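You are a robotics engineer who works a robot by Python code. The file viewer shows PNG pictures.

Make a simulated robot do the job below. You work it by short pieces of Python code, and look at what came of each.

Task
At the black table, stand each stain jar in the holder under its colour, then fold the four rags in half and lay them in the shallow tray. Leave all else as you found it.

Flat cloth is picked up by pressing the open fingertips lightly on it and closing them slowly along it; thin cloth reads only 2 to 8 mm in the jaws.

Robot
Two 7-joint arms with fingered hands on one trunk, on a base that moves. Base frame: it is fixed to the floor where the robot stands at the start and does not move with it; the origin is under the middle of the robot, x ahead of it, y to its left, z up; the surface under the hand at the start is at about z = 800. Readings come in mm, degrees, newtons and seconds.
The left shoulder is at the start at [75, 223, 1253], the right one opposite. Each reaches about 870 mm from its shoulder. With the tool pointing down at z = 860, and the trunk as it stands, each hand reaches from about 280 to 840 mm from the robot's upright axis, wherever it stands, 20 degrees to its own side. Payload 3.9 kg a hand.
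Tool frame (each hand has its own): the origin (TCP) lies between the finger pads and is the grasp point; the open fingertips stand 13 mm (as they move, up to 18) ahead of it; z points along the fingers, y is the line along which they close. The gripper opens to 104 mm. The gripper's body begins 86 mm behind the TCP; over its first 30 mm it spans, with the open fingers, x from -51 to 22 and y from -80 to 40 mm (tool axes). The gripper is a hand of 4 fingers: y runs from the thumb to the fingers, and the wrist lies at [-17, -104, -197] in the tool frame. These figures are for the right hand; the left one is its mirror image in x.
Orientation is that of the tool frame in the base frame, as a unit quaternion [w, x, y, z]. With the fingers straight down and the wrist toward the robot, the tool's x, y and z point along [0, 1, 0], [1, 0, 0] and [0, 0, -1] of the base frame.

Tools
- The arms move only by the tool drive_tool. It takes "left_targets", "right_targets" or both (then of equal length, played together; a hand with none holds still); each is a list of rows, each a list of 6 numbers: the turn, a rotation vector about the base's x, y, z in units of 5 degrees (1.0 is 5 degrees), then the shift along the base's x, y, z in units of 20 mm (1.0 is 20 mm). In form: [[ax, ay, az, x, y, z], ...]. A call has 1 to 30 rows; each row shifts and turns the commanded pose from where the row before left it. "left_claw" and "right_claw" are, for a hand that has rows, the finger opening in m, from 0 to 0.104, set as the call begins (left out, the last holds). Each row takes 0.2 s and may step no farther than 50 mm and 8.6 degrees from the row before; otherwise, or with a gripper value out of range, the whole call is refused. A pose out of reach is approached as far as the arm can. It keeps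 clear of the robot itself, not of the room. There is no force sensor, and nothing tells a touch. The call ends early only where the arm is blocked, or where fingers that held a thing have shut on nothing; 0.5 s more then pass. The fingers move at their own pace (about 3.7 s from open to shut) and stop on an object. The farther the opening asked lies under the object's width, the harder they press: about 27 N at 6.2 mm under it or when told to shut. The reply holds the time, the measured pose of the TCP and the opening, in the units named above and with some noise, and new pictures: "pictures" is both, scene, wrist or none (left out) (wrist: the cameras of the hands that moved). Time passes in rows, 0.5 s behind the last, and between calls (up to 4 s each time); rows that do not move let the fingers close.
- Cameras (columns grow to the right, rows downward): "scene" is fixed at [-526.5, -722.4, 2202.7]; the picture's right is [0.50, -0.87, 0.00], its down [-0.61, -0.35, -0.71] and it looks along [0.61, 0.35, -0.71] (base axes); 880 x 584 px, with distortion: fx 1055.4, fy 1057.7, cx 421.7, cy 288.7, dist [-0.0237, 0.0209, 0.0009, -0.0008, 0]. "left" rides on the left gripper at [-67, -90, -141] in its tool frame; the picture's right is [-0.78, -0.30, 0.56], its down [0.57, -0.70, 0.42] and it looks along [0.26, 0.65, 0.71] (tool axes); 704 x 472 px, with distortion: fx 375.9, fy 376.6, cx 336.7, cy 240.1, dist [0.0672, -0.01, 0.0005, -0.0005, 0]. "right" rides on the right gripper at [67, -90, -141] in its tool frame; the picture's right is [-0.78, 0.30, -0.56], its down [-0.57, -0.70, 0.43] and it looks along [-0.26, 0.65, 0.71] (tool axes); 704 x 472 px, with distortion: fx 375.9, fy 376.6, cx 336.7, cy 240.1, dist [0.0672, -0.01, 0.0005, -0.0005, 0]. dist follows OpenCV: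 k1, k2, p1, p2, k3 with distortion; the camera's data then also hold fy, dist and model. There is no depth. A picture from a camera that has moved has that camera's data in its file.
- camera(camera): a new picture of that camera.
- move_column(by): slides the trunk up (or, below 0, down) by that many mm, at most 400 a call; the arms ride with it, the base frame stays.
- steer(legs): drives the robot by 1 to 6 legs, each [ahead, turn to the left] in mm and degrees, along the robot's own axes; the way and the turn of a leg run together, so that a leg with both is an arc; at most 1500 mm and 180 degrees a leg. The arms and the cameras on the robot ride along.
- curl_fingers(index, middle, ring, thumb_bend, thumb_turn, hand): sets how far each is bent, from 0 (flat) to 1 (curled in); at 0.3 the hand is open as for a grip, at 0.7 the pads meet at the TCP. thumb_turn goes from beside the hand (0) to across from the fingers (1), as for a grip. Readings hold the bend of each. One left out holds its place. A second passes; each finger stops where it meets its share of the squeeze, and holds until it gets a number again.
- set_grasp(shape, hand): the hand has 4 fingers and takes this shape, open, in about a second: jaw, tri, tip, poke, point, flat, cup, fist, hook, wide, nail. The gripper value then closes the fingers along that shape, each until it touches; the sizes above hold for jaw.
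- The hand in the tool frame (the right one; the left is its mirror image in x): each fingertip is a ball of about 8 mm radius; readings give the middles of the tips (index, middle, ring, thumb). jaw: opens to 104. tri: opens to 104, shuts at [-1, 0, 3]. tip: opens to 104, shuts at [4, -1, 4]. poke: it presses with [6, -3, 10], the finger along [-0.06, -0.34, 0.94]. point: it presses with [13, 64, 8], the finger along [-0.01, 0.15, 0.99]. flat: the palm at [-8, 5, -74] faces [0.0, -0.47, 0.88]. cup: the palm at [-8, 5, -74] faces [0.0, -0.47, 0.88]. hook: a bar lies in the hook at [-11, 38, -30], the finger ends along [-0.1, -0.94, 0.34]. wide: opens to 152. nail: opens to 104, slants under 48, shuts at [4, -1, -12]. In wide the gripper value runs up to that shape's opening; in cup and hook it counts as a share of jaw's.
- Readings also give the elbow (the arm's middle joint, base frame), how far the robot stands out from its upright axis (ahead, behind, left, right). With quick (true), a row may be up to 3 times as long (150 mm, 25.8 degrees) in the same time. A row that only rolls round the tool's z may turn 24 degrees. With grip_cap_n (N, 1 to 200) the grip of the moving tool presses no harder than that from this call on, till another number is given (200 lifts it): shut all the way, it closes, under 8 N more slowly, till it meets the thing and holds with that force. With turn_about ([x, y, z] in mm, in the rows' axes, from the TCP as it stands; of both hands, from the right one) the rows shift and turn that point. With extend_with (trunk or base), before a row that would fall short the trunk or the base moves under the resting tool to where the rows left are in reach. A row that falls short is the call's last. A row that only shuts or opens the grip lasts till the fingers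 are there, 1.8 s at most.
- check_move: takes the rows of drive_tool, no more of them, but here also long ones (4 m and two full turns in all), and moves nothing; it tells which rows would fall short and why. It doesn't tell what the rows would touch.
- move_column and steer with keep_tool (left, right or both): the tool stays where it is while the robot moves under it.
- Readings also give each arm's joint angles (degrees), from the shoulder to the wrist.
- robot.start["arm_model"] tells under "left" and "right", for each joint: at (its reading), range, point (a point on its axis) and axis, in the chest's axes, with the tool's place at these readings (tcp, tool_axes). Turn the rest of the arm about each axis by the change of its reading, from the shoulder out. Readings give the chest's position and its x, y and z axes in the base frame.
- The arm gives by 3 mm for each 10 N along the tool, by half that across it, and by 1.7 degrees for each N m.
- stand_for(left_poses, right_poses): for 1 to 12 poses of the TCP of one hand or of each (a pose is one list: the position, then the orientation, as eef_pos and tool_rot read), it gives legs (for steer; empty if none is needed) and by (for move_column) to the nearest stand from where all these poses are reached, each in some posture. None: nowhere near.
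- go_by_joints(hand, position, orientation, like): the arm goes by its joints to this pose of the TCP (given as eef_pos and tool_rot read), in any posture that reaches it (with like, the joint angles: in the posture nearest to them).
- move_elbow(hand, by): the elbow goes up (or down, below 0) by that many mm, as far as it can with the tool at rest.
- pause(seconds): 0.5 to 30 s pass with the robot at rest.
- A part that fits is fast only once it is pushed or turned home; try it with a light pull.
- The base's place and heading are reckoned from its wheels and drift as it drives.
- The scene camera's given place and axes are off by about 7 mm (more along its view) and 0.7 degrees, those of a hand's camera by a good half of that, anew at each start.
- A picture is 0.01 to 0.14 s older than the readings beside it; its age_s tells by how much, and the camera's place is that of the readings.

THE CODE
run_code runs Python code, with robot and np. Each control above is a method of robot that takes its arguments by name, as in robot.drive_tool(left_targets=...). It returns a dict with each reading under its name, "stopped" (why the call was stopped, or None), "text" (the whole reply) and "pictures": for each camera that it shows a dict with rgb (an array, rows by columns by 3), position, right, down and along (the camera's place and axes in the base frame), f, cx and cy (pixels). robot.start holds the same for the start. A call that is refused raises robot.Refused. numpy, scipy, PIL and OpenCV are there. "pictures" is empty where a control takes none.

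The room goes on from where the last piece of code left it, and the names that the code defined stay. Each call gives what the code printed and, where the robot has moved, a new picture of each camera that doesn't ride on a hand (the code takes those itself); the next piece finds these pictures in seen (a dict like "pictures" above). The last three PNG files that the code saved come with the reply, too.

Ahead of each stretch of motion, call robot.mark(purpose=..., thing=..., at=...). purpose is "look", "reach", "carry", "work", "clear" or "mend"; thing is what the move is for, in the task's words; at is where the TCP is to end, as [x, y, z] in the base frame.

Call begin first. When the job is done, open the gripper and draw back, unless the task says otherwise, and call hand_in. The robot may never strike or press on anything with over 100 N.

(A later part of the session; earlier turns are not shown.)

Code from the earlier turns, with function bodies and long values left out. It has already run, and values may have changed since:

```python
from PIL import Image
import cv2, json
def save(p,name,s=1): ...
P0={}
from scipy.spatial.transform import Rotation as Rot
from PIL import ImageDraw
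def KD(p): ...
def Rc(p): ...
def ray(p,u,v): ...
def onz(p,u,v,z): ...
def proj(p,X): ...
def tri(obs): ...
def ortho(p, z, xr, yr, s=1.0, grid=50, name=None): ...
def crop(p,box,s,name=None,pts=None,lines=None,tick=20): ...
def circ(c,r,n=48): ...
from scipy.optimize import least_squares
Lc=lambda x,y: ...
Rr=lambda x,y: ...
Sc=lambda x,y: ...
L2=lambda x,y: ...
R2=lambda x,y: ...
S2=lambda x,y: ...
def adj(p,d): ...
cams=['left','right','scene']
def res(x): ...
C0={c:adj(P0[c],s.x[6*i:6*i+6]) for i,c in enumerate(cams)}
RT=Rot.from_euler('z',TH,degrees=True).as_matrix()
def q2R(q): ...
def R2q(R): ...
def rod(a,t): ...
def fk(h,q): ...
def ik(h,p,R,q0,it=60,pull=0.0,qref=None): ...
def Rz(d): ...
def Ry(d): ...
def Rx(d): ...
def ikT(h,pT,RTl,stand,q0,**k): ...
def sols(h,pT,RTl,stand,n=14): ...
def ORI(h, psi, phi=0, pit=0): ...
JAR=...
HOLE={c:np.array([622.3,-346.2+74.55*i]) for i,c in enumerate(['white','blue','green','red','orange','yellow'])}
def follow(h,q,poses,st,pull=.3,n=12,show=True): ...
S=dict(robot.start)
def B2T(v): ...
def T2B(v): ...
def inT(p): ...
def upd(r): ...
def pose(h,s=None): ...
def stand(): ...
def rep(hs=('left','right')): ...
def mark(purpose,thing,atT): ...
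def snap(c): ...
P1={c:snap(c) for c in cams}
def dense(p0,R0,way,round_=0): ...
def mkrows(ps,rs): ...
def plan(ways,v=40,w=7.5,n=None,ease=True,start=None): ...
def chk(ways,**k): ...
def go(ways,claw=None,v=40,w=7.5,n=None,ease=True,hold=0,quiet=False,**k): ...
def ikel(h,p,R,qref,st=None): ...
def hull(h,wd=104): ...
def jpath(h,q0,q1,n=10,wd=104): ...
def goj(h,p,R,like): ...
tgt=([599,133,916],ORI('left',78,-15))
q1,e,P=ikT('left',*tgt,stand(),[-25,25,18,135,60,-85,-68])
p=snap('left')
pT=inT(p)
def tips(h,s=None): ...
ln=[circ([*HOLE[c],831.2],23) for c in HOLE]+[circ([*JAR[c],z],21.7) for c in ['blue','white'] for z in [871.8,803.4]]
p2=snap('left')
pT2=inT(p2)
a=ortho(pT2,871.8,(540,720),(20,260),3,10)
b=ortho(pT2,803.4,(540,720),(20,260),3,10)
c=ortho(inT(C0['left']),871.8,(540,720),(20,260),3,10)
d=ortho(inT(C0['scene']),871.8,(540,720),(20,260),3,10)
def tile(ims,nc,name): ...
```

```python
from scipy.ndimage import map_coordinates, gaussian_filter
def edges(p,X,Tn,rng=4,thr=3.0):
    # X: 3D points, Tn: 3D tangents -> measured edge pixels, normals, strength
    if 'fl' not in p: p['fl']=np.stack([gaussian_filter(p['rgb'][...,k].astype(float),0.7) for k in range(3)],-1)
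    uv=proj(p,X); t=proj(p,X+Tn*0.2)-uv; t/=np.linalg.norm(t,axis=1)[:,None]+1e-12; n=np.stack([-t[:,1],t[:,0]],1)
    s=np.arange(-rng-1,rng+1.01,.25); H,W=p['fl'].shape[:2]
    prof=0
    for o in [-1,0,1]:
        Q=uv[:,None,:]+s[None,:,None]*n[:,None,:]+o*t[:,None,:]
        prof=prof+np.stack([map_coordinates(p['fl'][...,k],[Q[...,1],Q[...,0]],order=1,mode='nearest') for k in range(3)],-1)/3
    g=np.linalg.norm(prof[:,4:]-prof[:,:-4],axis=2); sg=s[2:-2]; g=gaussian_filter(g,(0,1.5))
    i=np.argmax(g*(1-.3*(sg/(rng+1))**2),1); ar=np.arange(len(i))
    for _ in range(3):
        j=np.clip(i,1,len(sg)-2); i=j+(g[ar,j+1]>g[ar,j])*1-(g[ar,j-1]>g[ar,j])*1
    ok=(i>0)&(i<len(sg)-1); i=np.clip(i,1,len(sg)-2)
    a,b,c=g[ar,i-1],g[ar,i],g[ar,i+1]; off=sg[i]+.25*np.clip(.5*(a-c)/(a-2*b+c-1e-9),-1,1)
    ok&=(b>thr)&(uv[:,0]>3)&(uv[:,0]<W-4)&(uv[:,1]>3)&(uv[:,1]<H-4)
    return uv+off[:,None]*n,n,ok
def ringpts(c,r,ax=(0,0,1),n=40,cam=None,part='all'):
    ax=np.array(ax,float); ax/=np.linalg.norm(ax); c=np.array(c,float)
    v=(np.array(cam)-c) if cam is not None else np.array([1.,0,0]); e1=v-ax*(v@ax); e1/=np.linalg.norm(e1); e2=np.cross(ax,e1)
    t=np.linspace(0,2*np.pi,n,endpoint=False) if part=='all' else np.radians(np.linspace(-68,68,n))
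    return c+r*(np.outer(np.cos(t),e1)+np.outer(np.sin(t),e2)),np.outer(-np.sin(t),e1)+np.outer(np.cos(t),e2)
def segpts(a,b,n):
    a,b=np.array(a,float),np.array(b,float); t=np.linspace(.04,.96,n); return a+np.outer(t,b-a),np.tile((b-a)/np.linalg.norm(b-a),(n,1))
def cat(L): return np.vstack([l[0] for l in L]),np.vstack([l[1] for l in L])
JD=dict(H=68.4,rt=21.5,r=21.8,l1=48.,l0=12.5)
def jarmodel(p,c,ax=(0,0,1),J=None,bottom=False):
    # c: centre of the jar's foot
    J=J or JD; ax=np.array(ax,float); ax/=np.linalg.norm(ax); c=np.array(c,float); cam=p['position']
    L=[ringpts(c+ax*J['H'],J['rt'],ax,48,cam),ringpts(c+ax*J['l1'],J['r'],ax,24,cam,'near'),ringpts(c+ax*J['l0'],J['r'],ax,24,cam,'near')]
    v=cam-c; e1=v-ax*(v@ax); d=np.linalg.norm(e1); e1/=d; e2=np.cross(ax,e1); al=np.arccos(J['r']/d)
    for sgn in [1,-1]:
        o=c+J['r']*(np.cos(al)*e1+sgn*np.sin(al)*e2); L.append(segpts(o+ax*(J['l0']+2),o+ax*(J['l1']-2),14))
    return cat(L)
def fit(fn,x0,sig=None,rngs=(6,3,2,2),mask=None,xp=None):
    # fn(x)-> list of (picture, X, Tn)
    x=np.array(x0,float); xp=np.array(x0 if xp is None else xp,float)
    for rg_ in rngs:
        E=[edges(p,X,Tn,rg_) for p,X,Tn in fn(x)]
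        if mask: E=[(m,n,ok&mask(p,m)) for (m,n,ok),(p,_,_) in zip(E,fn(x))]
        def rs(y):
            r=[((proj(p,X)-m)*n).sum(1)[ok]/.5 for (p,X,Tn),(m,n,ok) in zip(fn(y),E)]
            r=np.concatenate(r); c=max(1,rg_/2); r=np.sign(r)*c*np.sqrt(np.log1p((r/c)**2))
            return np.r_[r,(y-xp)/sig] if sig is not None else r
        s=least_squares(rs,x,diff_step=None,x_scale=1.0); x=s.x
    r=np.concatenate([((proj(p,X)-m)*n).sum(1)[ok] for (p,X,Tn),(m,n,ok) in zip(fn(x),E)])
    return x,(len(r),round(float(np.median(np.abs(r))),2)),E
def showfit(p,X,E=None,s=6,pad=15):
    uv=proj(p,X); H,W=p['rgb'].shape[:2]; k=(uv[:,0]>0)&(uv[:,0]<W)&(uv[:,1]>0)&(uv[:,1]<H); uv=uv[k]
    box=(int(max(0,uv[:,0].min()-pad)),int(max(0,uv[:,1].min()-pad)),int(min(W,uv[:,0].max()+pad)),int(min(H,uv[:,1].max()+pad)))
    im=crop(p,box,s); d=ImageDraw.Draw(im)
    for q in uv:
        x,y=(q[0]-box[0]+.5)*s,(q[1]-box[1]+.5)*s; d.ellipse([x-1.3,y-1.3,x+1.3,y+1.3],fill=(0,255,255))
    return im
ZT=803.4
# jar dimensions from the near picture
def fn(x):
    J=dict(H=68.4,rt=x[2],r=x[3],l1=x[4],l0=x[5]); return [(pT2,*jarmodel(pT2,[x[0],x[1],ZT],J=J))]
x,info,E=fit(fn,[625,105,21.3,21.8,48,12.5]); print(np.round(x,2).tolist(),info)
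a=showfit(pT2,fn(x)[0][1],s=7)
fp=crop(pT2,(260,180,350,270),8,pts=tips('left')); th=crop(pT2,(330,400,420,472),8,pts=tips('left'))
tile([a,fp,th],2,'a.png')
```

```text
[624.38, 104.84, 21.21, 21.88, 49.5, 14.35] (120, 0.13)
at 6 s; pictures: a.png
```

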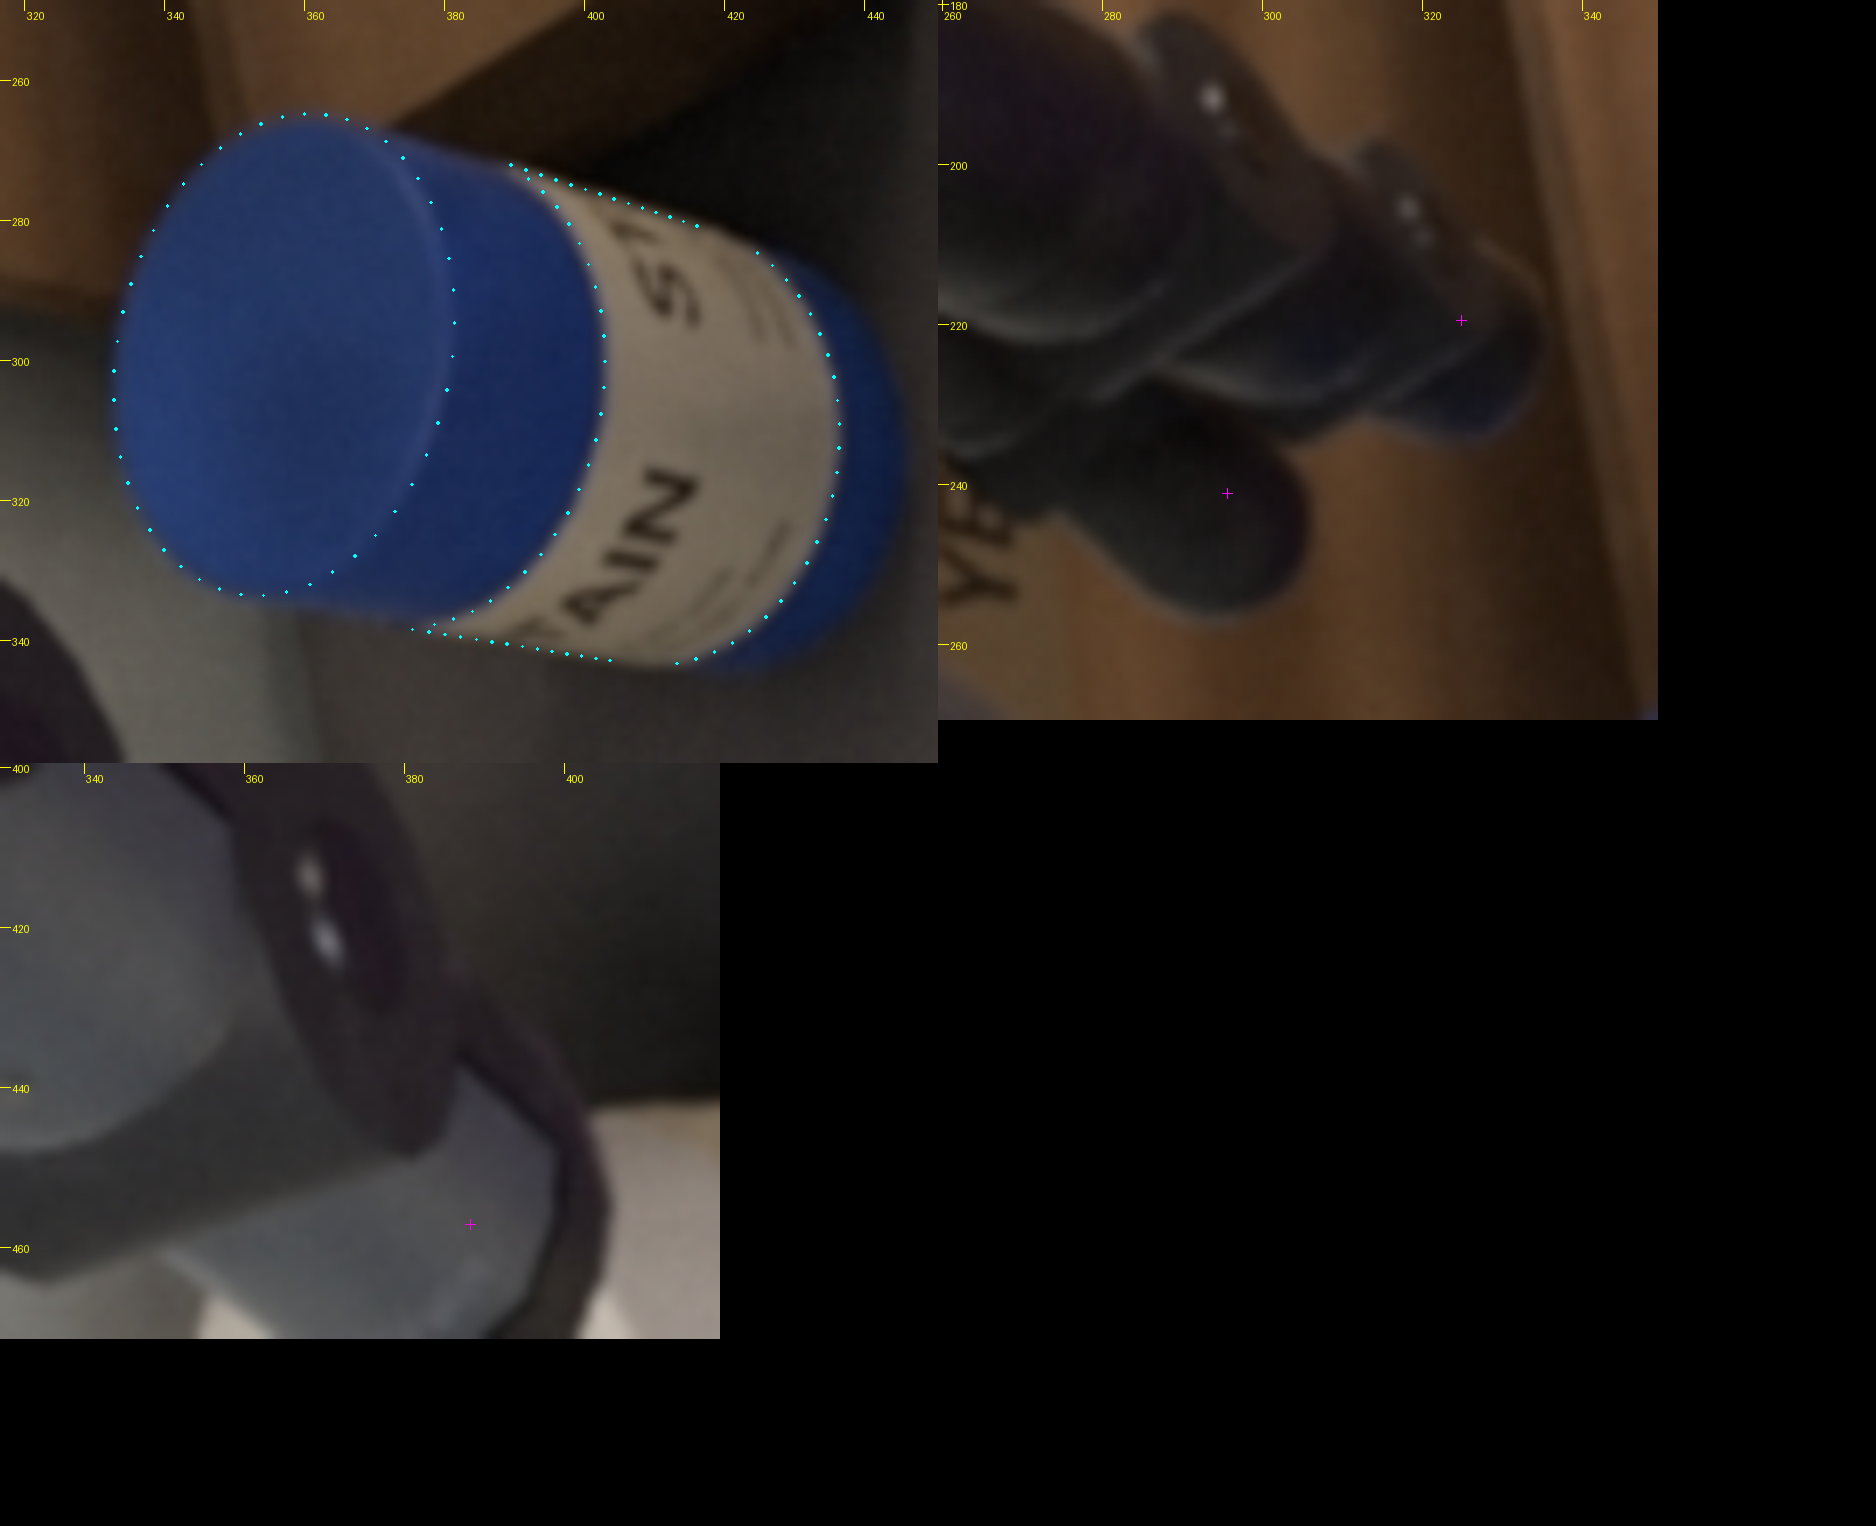

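```python
from matplotlib.path import Path as MP
```

```text
Traceback (most recent call last):
  File "code18", line 2, in <module>
    from matplotlib.path import Path as MP
ModuleNotFoundError: No module named 'matplotlib'
at 6 s; pictures: none, as the robot has not moved
```

```python
HM={}
poly=np.array([(0,230),(95,186),(150,158),(215,147),(245,163),(295,177),(322,195),(340,215),(337,238),(310,260),(285,266),(307,322),(343,358),(388,395),(410,450),(402,472),(0,472)])
m=np.zeros((472,704),np.uint8); cv2.fillPoly(m,[poly],1); HM['left']=m
pr_=poly.copy(); pr_[:,0]=668-pr_[:,0]; pr_[[0,-1],0]=704; pr_[0,1]=245; pr_[:,1]+=np.where(pr_[:,1]<470,7,0)
m=np.zeros((472,704),np.uint8); cv2.fillPoly(m,[pr_],1); HM['right']=cv2.dilate(m,np.ones((7,7),np.uint8))
for c in cams: P0[c]['cam']=c
def hmask(p,m):
    if p['cam']=='scene': return m[:,0]>335
    M=p.get('mask',HM[p['cam']]); return M[np.clip(m[:,1].astype(int),0,471),np.clip(m[:,0].astype(int),0,703)]==0
HD=dict(sp=74.55,rh=23.,af=586.5,ab=658.5,br=-388.5,bl=69.,ap=683.,z0=906.5,z1=944.,hw=30.,db=0.,ta=578.,tr=-306.6,tl=-14.,tz=830.)
ZH=831.2
def holder(D,skip=()):
    L=[]
    for i in range(6):
        b=-346.2+D['sp']*i
        if i not in skip: L.append(ringpts([622.3,b,ZH],D['rh'],n=28))
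        c=[[D['ap'],b+D['db']+s*D['hw'],z] for s,z in [(-1,D['z0']),(1,D['z0']),(1,D['z1']),(-1,D['z1'])]]
        for k in range(4): L.append(segpts(c[k],c[(k+1)%4],5))
    L+=[segpts([D['af'],D['br'],ZH],[D['af'],D['bl'],ZH],40),segpts([D['af'],D['br'],ZH],[D['ab'],D['br'],ZH],8),segpts([D['af'],D['bl'],ZH],[D['ab'],D['bl'],ZH],8)]
    return cat(L)
def adjT(p,d):
    q=adj(p,d); return q
pics=[inT(P0['left']),inT(P1['left']),pT2,inT(P0['right']),inT(P1['right']),inT(C0['scene'])]; pics[-1]['cam']='scene'
for q in pics: edges(q,np.zeros((1,3))+600,np.ones((1,3)))
keys=['sp','rh','af','br','bl','ap','z0','z1','hw','db']; jk=['H','rt','r','l1','l0']; JD.update(rt=21.2,r=21.9,l1=49.5,l0=14.3)
jn=['green','orange','yellow','red','blue']; JAR['blue']=(624.4,104.8)
vis={0:['green'],1:['green'],2:['blue'],3:['green','orange','yellow','red'],4:['green','orange','yellow'],5:['green','yellow','red']}
def fn(x):
    D=dict(HD); D.update(zip(keys,x[36:46])); J=dict(JD); J.update(zip(jk[1:],x[46:50])); zt=x[50]-68.4; out=[]
    Hh=holder(D)
    for i,q in enumerate(pics):
        qq=adj(q,x[6*i:6*i+6]); L=[Hh]+[jarmodel(qq,[*x[51+2*jn.index(c):53+2*jn.index(c)],zt],J=J) for c in vis[i]]
        out.append((qq,*cat(L)))
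    return out
x0=np.r_[np.zeros(36),[HD[k] for k in keys],[JD[k] for k in jk[1:]],871.8,np.ravel([JAR[c] for c in jn])]
sg=np.r_[np.tile([2.5,2.5,2.5,.35,.35,.35],6),np.full(25,5.)]
import time; t0=time.time()
x,info,E=fit(fn,x0,sg,rngs=(5,3,2),mask=hmask); print(info,time.time()-t0)
print(np.round(x[:36].reshape(6,6),2).tolist()); print(dict(zip(keys+jk[1:]+['ztop'],np.round(x[36:51],2).tolist())),x[51:])
XB=x.copy()
f=fn(x); showfit(f[2][0],f[2][1],s=3).save('a.png'); showfit(f[1][0],f[1][1],s=3).save('b.png')
```

```text
(2454, 0.09) 7.537275314331055
[[-0.6, -0.69, 0.47, -0.11, -0.08, 0.3], [-0.29, -0.99, -0.53, -0.19, -0.15, 0.32], [-4.04, 1.67, 0.72, -0.09, -0.34, 0.95], [3.01, 0.7, 2.03, 0.0, 0.61, -0.37], [2.65, 0.17, 0.47, -0.04, 0.42, -0.3], [0.73, 1.01, 0.44, -0.02, 0.01, -0.03]]
{'sp': 74.33, 'rh': 22.85, 'af': 586.6, 'br': -388.47, 'bl': 67.58, 'ap': 683.81, 'z0': 906.69, 'z1': 943.46, 'hw': 29.76, 'db': 0.18, 'rt': 21.61, 'r': 22.19, 'l1': 49.01, 'l0': 13.61, 'ztop': 870.61} [ 611.4 -446.2  604.6 -581.3  602.3 -666.5  593.5 -748.2  625.5  107. ]
at 6 s; pictures: a.png, b.png
```

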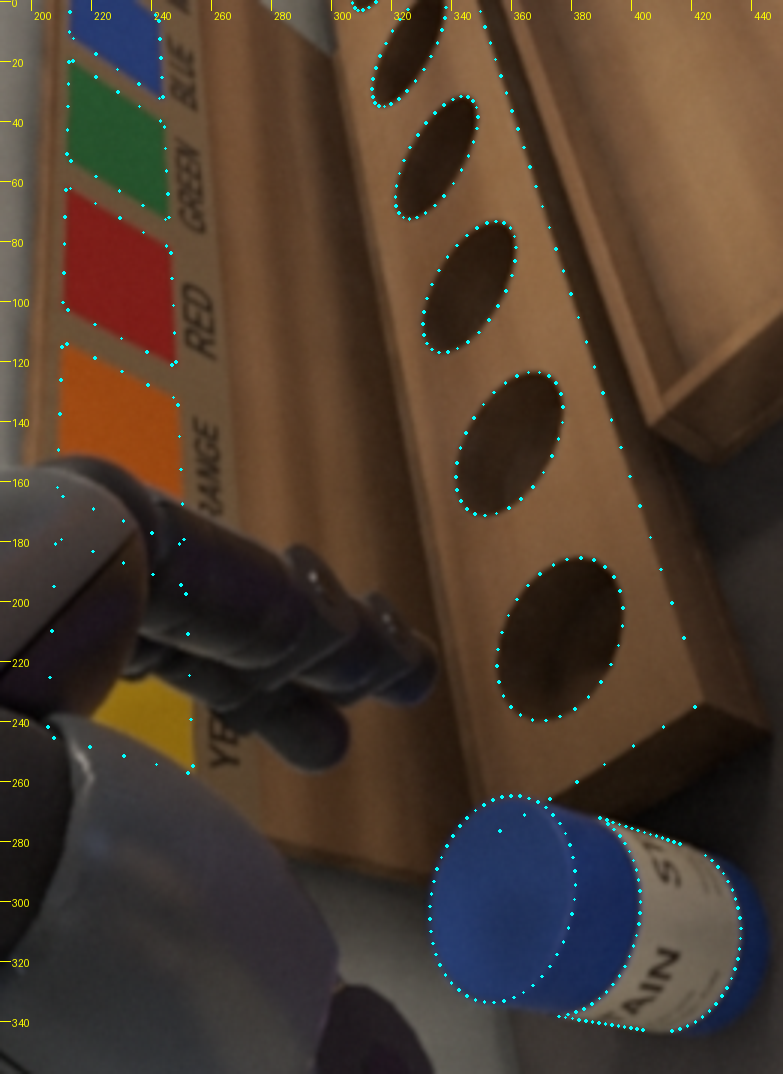

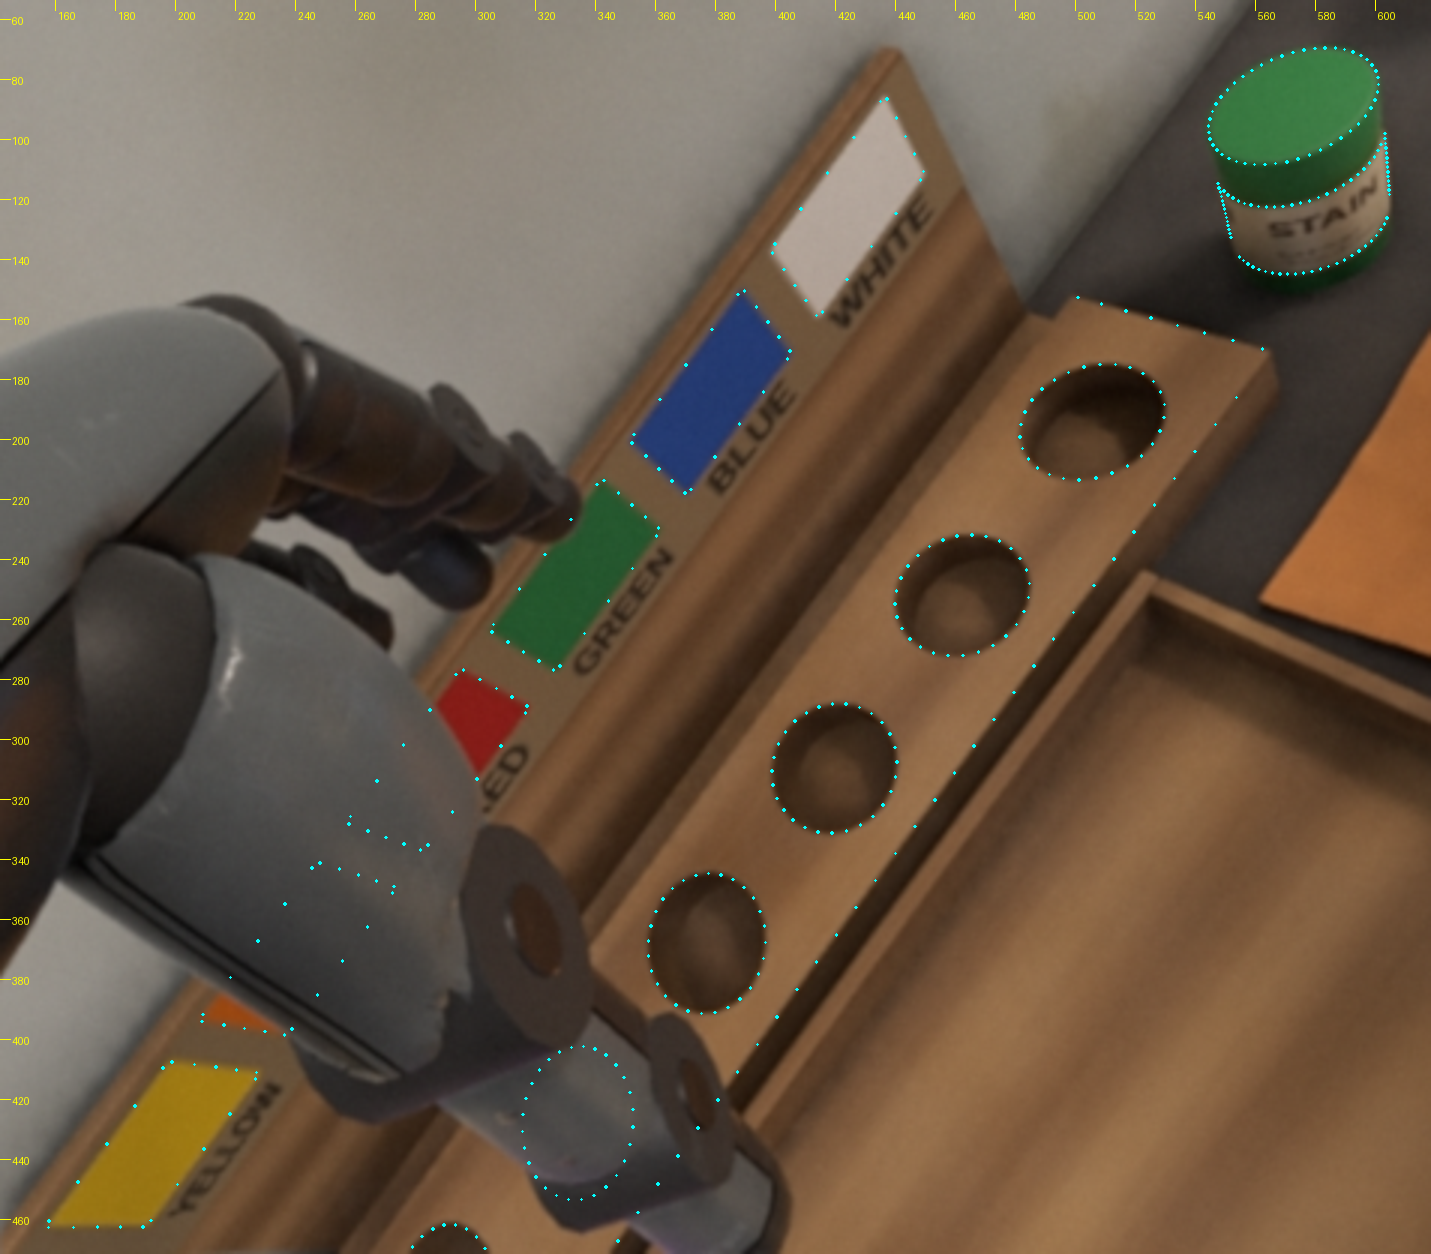

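```python
HD.update(zip(keys,XB[36:46])); JD.update(zip(jk[1:],XB[46:50])); ZT=XB[50]-68.4
for i,c in enumerate(jn): JAR[c]=tuple(XB[51+2*i:53+2*i])
HOLE={c:np.array([622.3,-346.2+HD['sp']*i]) for i,c in enumerate(['white','blue','green','red','orange','yellow'])}
SCN=adj(pics[5],XB[30:36])
mark('reach','blue stain jar',[625,106,862])
way={'left':[([622,107,896],ORI('left',85,-15))]}
chk(way)
go(way,claw={'left':64},v=6,w=1.5,grip_cap_n=14)
p=snap('left'); pT=inT(p); print(S['left_fingertips'],S['left_width'])
crop(pT,(230,170,500,440),5,'a.png',pts=tips('left'))
```

```text
2 rows: every row is in reach
left fingertips at the last pose, as now bent (base frame): [[548.0, 285.0, 890.0], [568.0, 295.0, 895.0], [540.0, 356.0, 955.0], [502.0, 395.0, 895.0]]
left [621.6 106.8 896.2] y [0.09, -1.0, 0.0] z [0.25, 0.02, -0.97] w 63.8 q [-22.0, 26.0, 15.0, 132.0, 59.0, -82.0, -62.0] el [ 244.  283. 1008.]
t 7.8 stand [ 119.1  -50.1  -23.1 1253. ]
[[-9.3, 39.4, 3.9], [11.1, 39.8, 4.6], [30.0, -7.0, -54.2], [0.3, -41.0, 3.7]] 63.8
at 8 s; pictures: scene, a.png
```

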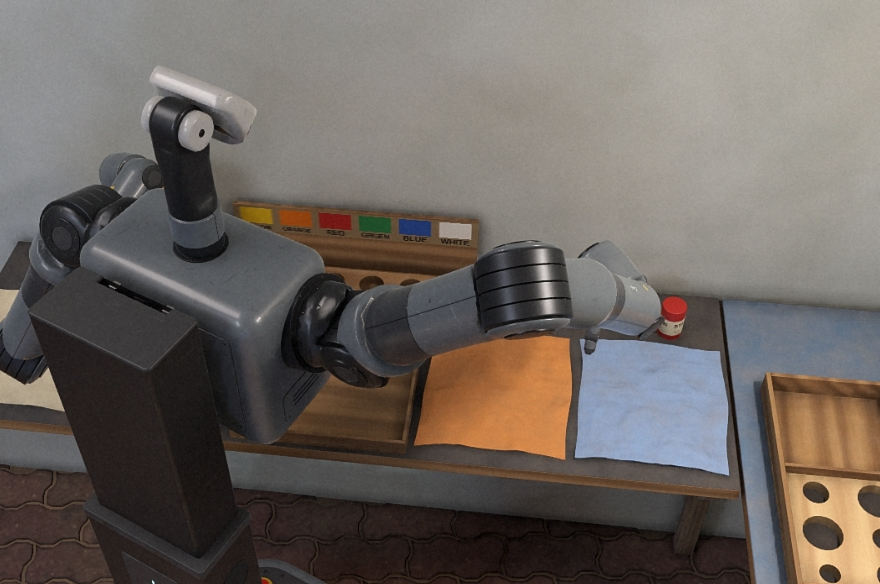

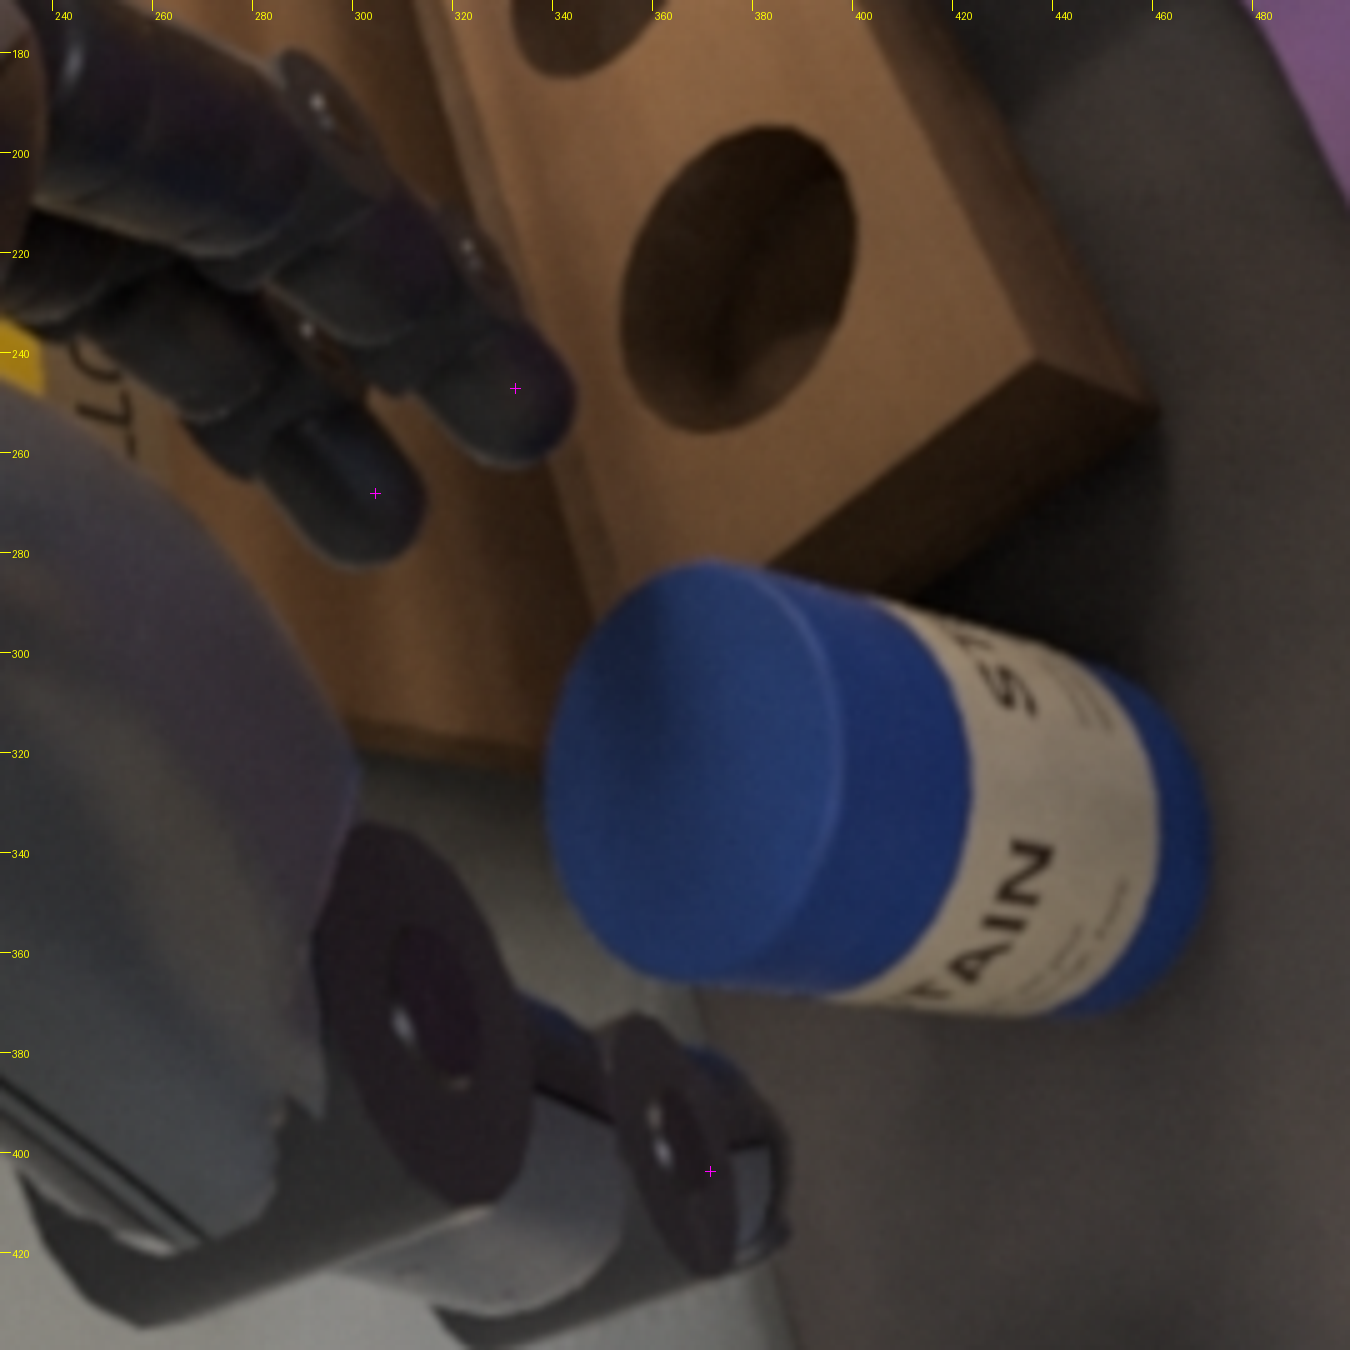

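```python
CAMT={'left':np.array([-67,-90,-141.]),'right':np.array([67,-90,-141.])}
OFF={'left':np.array([-3.,1.]),'right':np.array([0.,0.])}   # where the TCP shows, less where it is told to show (px)
def closedmask(c):
    m=HM[c].copy()
    ex=np.array([(300,180),(350,235),(345,285),(320,300),(300,320),(345,365),(385,385),(392,430),(300,445),(250,300)])
    if c=='right': ex=ex.copy(); ex[:,0]=668-ex[:,0]; ex[:,1]+=7
    cv2.fillPoly(m,[ex],1); return m
def true_tool(h,q,p):
    # q: picture with fitted camera, p: as told -> true tool pose in table axes
    pt,Rt=pose(h,p['S']); Rcam=Rc(p).T; Rq=Rc(q).T
    c=Rcam.T@(pt-p['position']); c=c+np.r_[OFF[h]*c[2]/376,0]
    return q['position']+Rq@c,Rq@Rcam.T@Rt
def locate(h,c,p,useholder=True,d0=None,others=()):
    pT=inT(p); pT['mask']=HM[h]; edges(pT,np.zeros((1,3))+600,np.ones((1,3))); Hh=holder(HD)
    def fn(x):
        q=adj(pT,x[:6]); L=[jarmodel(q,[x[6],x[7],ZT])]+([Hh] if useholder else [])+[jarmodel(q,[*JAR[o],ZT]) for o in others]
        return [(q,*cat(L))]
    x,info,E=fit(fn,np.r_[np.zeros(6) if d0 is None else d0,JAR[c]],np.r_[[2.5]*3,[.4]*3,20,20],rngs=(8,5,3,2),mask=hmask)
    q=fn(x)[0][0]; tp,tR=true_tool(h,q,pT); print(np.round(x,2).tolist(),info)
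    e=tp-pose(h,p['S'])[0]; print('true-told TCP',e,'tilt',np.degrees(Rot.from_matrix(tR@pose(h,p['S'])[1].T).as_rotvec()))
    JAR[c]=tuple(x[6:8]); return x,e,q,fn(x)[0][1]
x,e,q,X=locate('left','blue',p,d0=XB[12:18])
im=crop(q,(325,270,485,390),8,lines=[circ([*JAR['blue'],ZT],r) for r in (19,21.7)]); im.save('a.png')
```

```text
[-4.44, 2.2, 0.52, -0.16, -0.42, 1.0, 625.48, 107.01] (396, 0.13)
true-told TCP [-1.   3.8  2.5] tilt [-0.2 -0.4  1. ]
at 8 s; pictures: a.png
```

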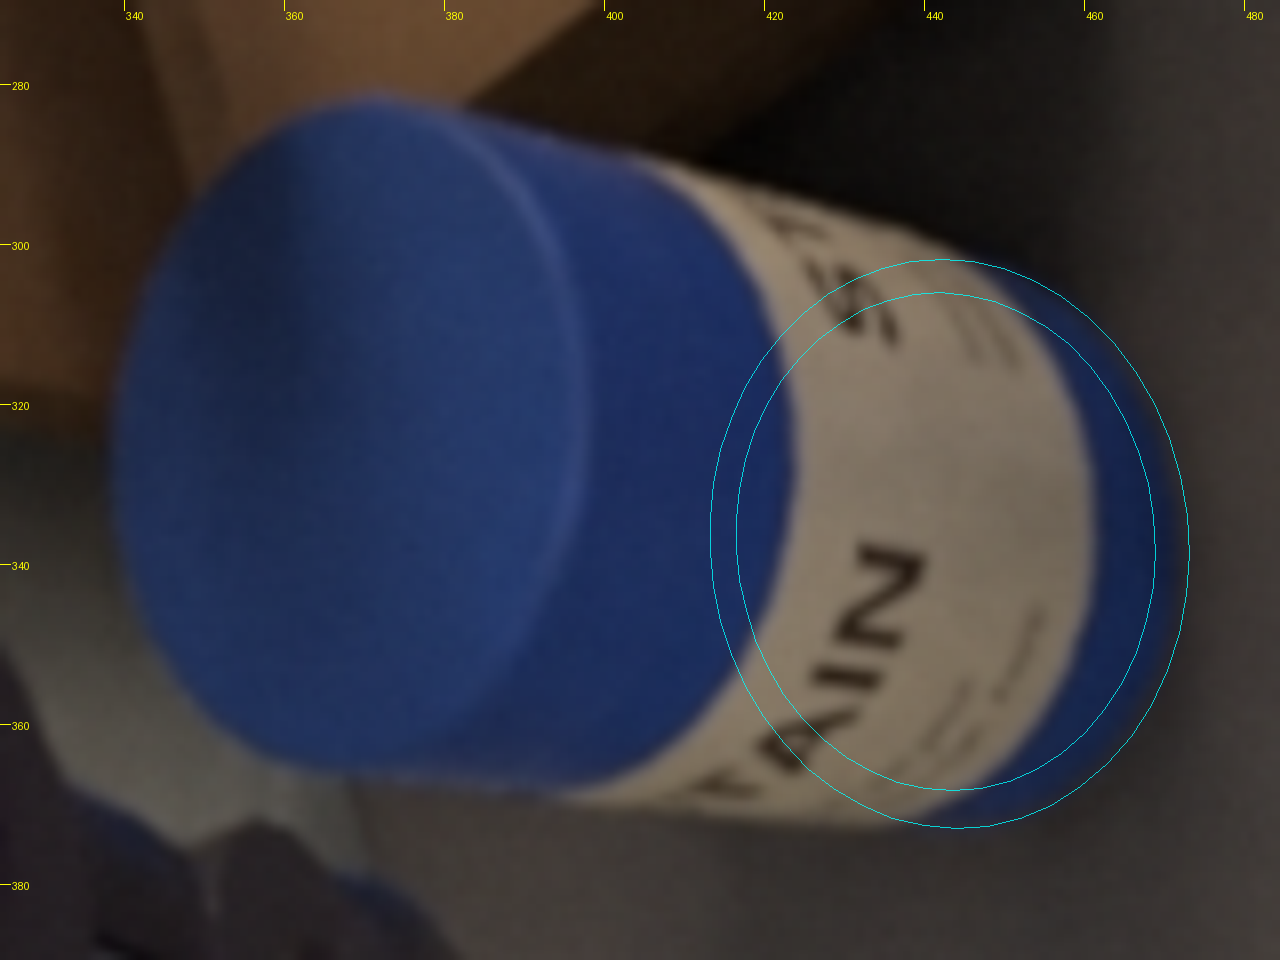

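```python
GC={'left':np.array([.9,.8,4.]),'right':np.array([-.9,.8,4.])}
def grab(h,c,e,R,zg=859.5):
    t=np.r_[JAR[c],zg]-R@GC[h]-e
    mark('reach',c+' stain jar',t)
    go({h:[(t+[0,0,18],R),(t,R)]},v=14,quiet=True)
    r=upd(robot.drive_tool(**{h+'_targets':[[0.]*6]*2,h+'_claw':0.0,'grip_cap_n':14}))
    rep([h]); print(S[h+'_fingertips'])
grab('left','blue',e,ORI('left',85,-15))
p=snap('left'); pT=inT(p); crop(pT,(230,170,500,440),4,'a.png',pts=tips('left'))
```

```text
left [625.1 103.7 860.8] y [0.09, -1.0, 0.0] z [0.26, 0.02, -0.96] w 34.9 q [-22.0, 25.0, 12.0, 127.0, 56.0, -77.0, -66.0] el [ 240.  277. 1005.]
t 11.0 stand [ 119.2  -50.1  -23.1 1253. ]
[[-8.8, 24.3, 3.9], [11.0, 24.8, 4.3], [30.1, -6.2, -59.9], [1.2, -29.4, 3.0]]
at 11 s; pictures: scene, a.png
```

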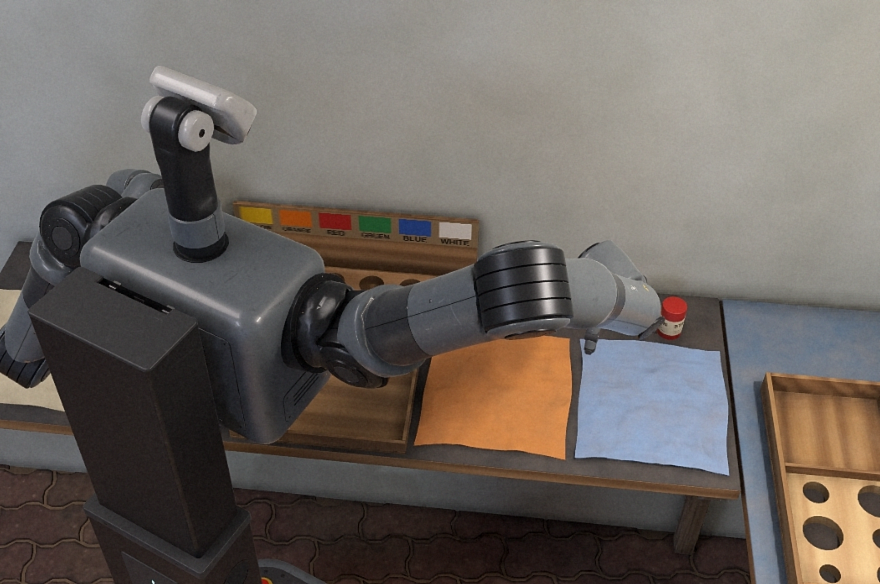

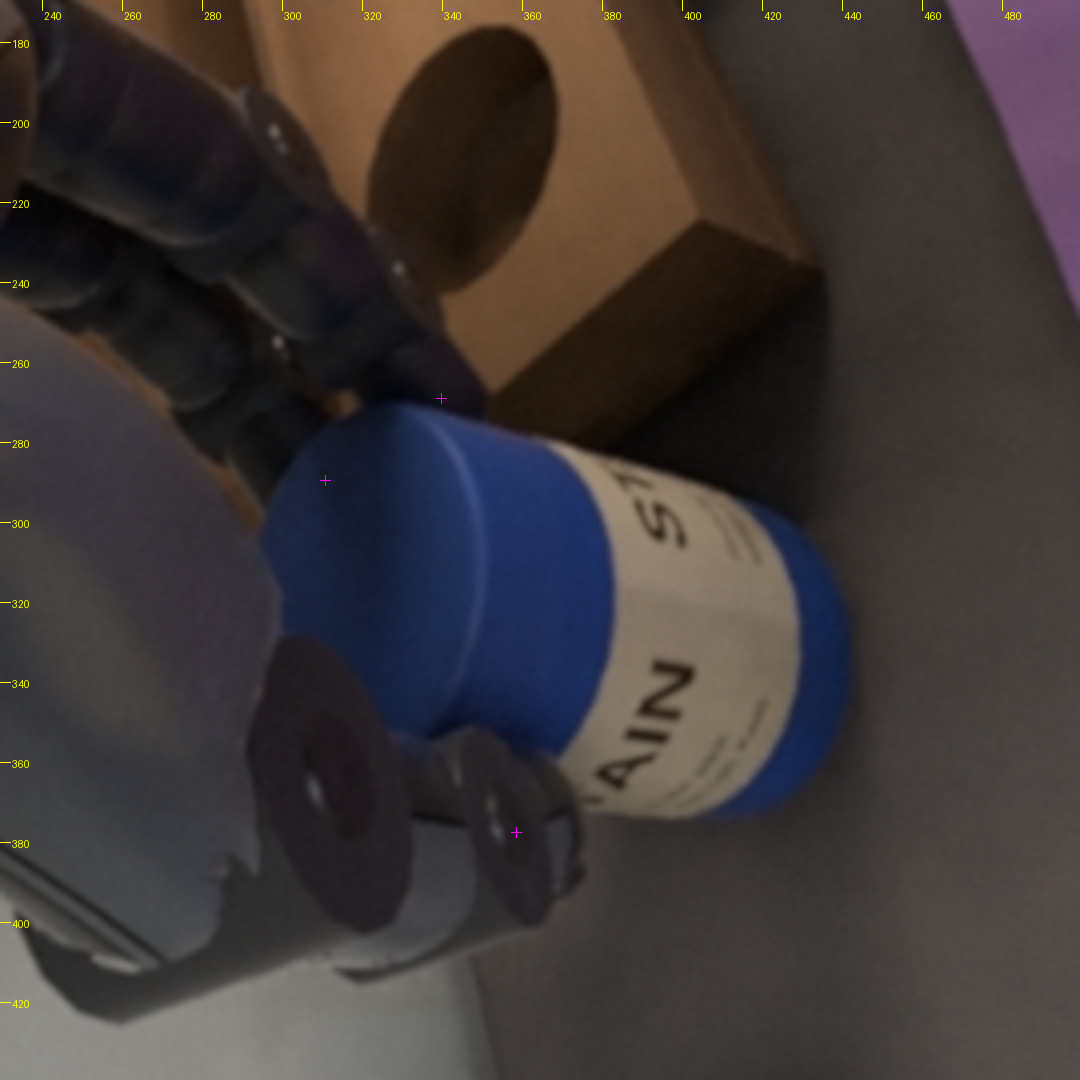

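```python
def gripmask(c):
    m=np.zeros((472,704),np.uint8)
    pl=np.array([(0,230),(95,186),(150,158),(215,147),(245,160),(300,185),(335,222),(354,262),(352,272),(328,266),(305,278),(296,300),(303,325),(330,345),(352,346),(376,362),(380,395),(365,405),(320,420),(250,430),(200,410),(0,472)])
    if c=='right': pl=pl.copy(); pl[:,0]=668-pl[:,0]; pl[[0,-1],0]=704; pl[:-1,1]+=5
    cv2.fillPoly(m,[pl],1); return m
GM={c:gripmask(c) for c in ['left','right']}
def axv(t): v=np.array([np.tan(np.radians(t[0])),np.tan(np.radians(t[1])),1]); return v/np.linalg.norm(v)
def silh(q,c,ax,r=23.5,H=69):
    X=np.vstack([ringpts(np.array(c)+np.array(ax)*z,r,ax,24)[0] for z in (-1,H)]); uv=proj(q,X)
    return cv2.convexHull(uv.astype(np.int32)) if (uv>-5000).all() else None
PLACED=[]; INH={}; DC={'left':np.zeros(6),'right':np.zeros(6)}
def held(h,p,foot0=None,useholder=True,rngs=(8,5,3,2),show='a.png',zsig=1.0):
    pT=inT(p); edges(pT,np.zeros((1,3))+600,np.ones((1,3))); Hh=holder(HD); pt,Rt=pose(h,p['S'])
    q0=adj(pT,DC[h]); tp,tR=true_tool(h,q0,pT)
    if foot0 is None: f0=tp+tR@INH[h][0]; a0=tR@INH[h][1]
    else: f0=np.array(foot0,float); a0=np.array([0,0,1.])
    # step 1: camera against the holder
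    d=DC[h].copy(); i1=None
    if useholder:
        m=GM[h].copy()
        for c_,a_ in [(f0,a0)]+[(np.r_[HOLE[c],ZT+5],[0,0,1]) for c in PLACED]:
            s_=silh(q0,c_,a_,25)
            if s_ is not None: cv2.fillPoly(m,[s_],1)
        pT['mask']=m
        d,i1,_=fit(lambda x:[(adj(pT,x),*Hh)],d,np.r_[[3]*3,[.4]*3],rngs=rngs,mask=hmask); DC[h]=d
    pT['mask']=GM[h]; q=adj(pT,d); tp,tR=true_tool(h,q,pT)
    if foot0 is None: f0=tp+tR@INH[h][0]; a0=tR@INH[h][1]
    x0=np.r_[f0,np.degrees(np.arctan2(a0[:2],a0[2]))]
    fn=lambda x:[(q,*jarmodel(q,x[:3],axv(x[3:])))]
    x,i2,_=fit(fn,x0,np.r_[5,5,zsig,4,4],rngs=rngs,mask=hmask)
    INH[h]=(tR.T@(x[:3]-tp),tR.T@axv(x[3:]))
    print('cam',np.round(d,2).tolist(),i1,'| foot',x[:3],'tilt',x[3:],i2,'| in hand',INH[h][0],np.round(INH[h][1],3).tolist(),'| true-told',tp-pt)
    if show:
        X=np.vstack([fn(x)[0][1],Hh[0]]); im=crop(q,(230,130,520,440) if h=='left' else (150,130,440,440),3.2); dd=ImageDraw.Draw(im); u0=230 if h=='left' else 150
        for u,v in proj(q,X): xx,yy=(u-u0+.5)*3.2,(v-130+.5)*3.2; dd.ellipse([xx-1,yy-1,xx+1,yy+1],fill=(0,255,255))
        im.save(show)
    return x,tp-pt,q
DC['left']=x[:6].copy()
xj,e,q=held('left',p,foot0=[*JAR['blue'],ZT],zsig=.5)
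```

```text
cam [-4.64, 2.54, 0.86, -0.09, -0.39, 0.99] (229, 0.11) | foot [626.6 107.7 802.5] tilt [-0.8  0.1] (78, 0.12) | in hand [-13.7   0.4  59.4] [0.257, -0.0, -0.966] | true-told [-1.3  4.3  2.7]
at 11 s; pictures: a.png
```

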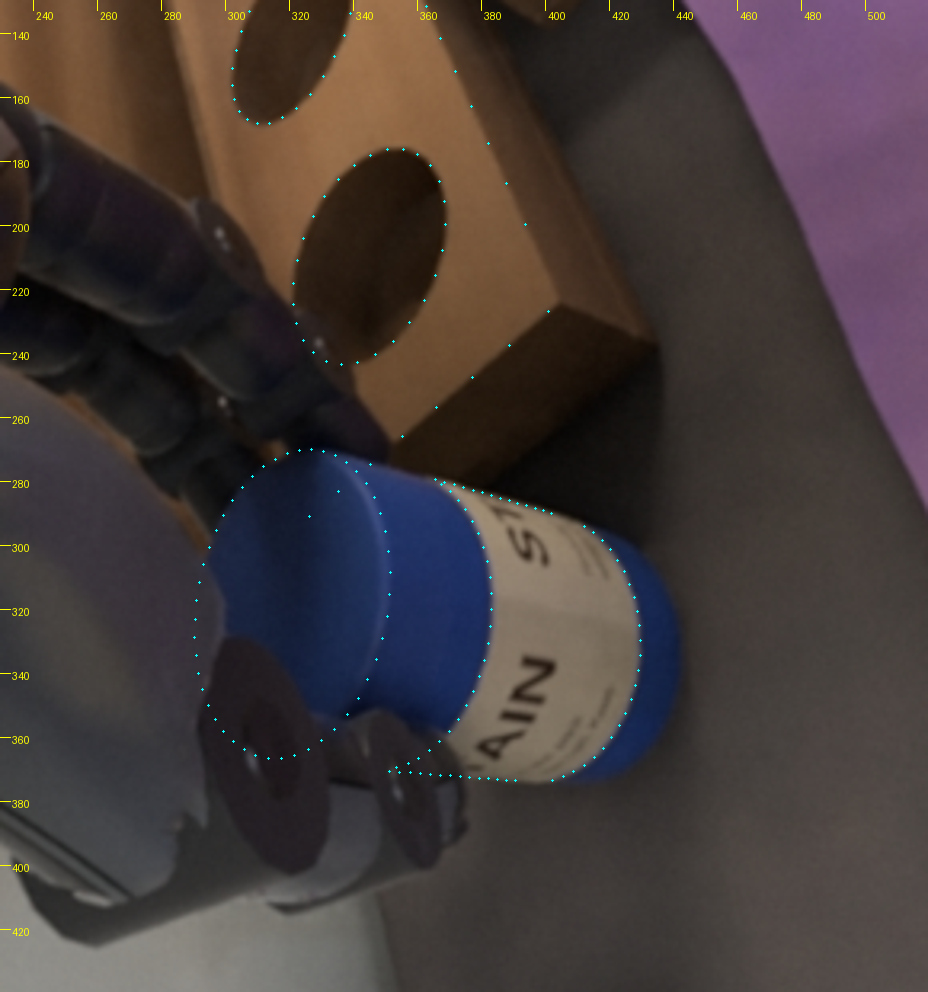

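```python
def hover_t(h,c,R,e,z=841): return np.r_[HOLE[c],z]-R@INH[h][0]-e
R=ORI('left',85,-15); t=hover_t('left','blue',R,np.array([0,1,1.]))
p0,_=pose('left')
way={'left':[(p0+[-2,0,40],R),(p0+[-10,-45,58],R),(t+[-6,50,18],R),(t,R)]}
chk(way)
mark('carry','blue stain jar',t-[0,0,34])
go(way,v=36)
p=snap('left'); DC['left']=np.array([-2,1,0,-.1,-.2,.6]); 
ln=[circ([*HOLE[c],831.2],23) for c in HOLE]
crop(inT(p),(0,0,704,472),2,'b.png',lines=ln,tick=50)
xj,e,q=held('left',p)
```

```text
12 rows: every row is in reach
left fingertips at the last pose, as now bent (base frame): [[682.0, -32.0, 894.0], [699.0, -23.0, 900.0], [686.0, 5.0, 966.0], [665.0, 19.0, 898.0]]
left [ 619.6 -272.7  901. ] y [0.09, -1.0, -0.01] z [0.26, 0.03, -0.97] w 34.9 q [20.0, 12.0, -37.0, 106.0, 20.0, -73.0, -19.0] el [401. 111. 992.]
t 14.3 stand [ 119.1  -50.2  -23.1 1253. ]
cam [-2.22, 3.36, 0.66, -0.44, 0.0, 0.62] (84, 0.15) | foot [ 621.9 -269.1  842.5] tilt [-1.   0.1] (75, 0.16) | in hand [-13.4   0.3  59.3] [0.245, -0.003, -0.97] | true-told [-0.2  3.7  2.2]
at 14 s; pictures: scene, b.png, a.png
```

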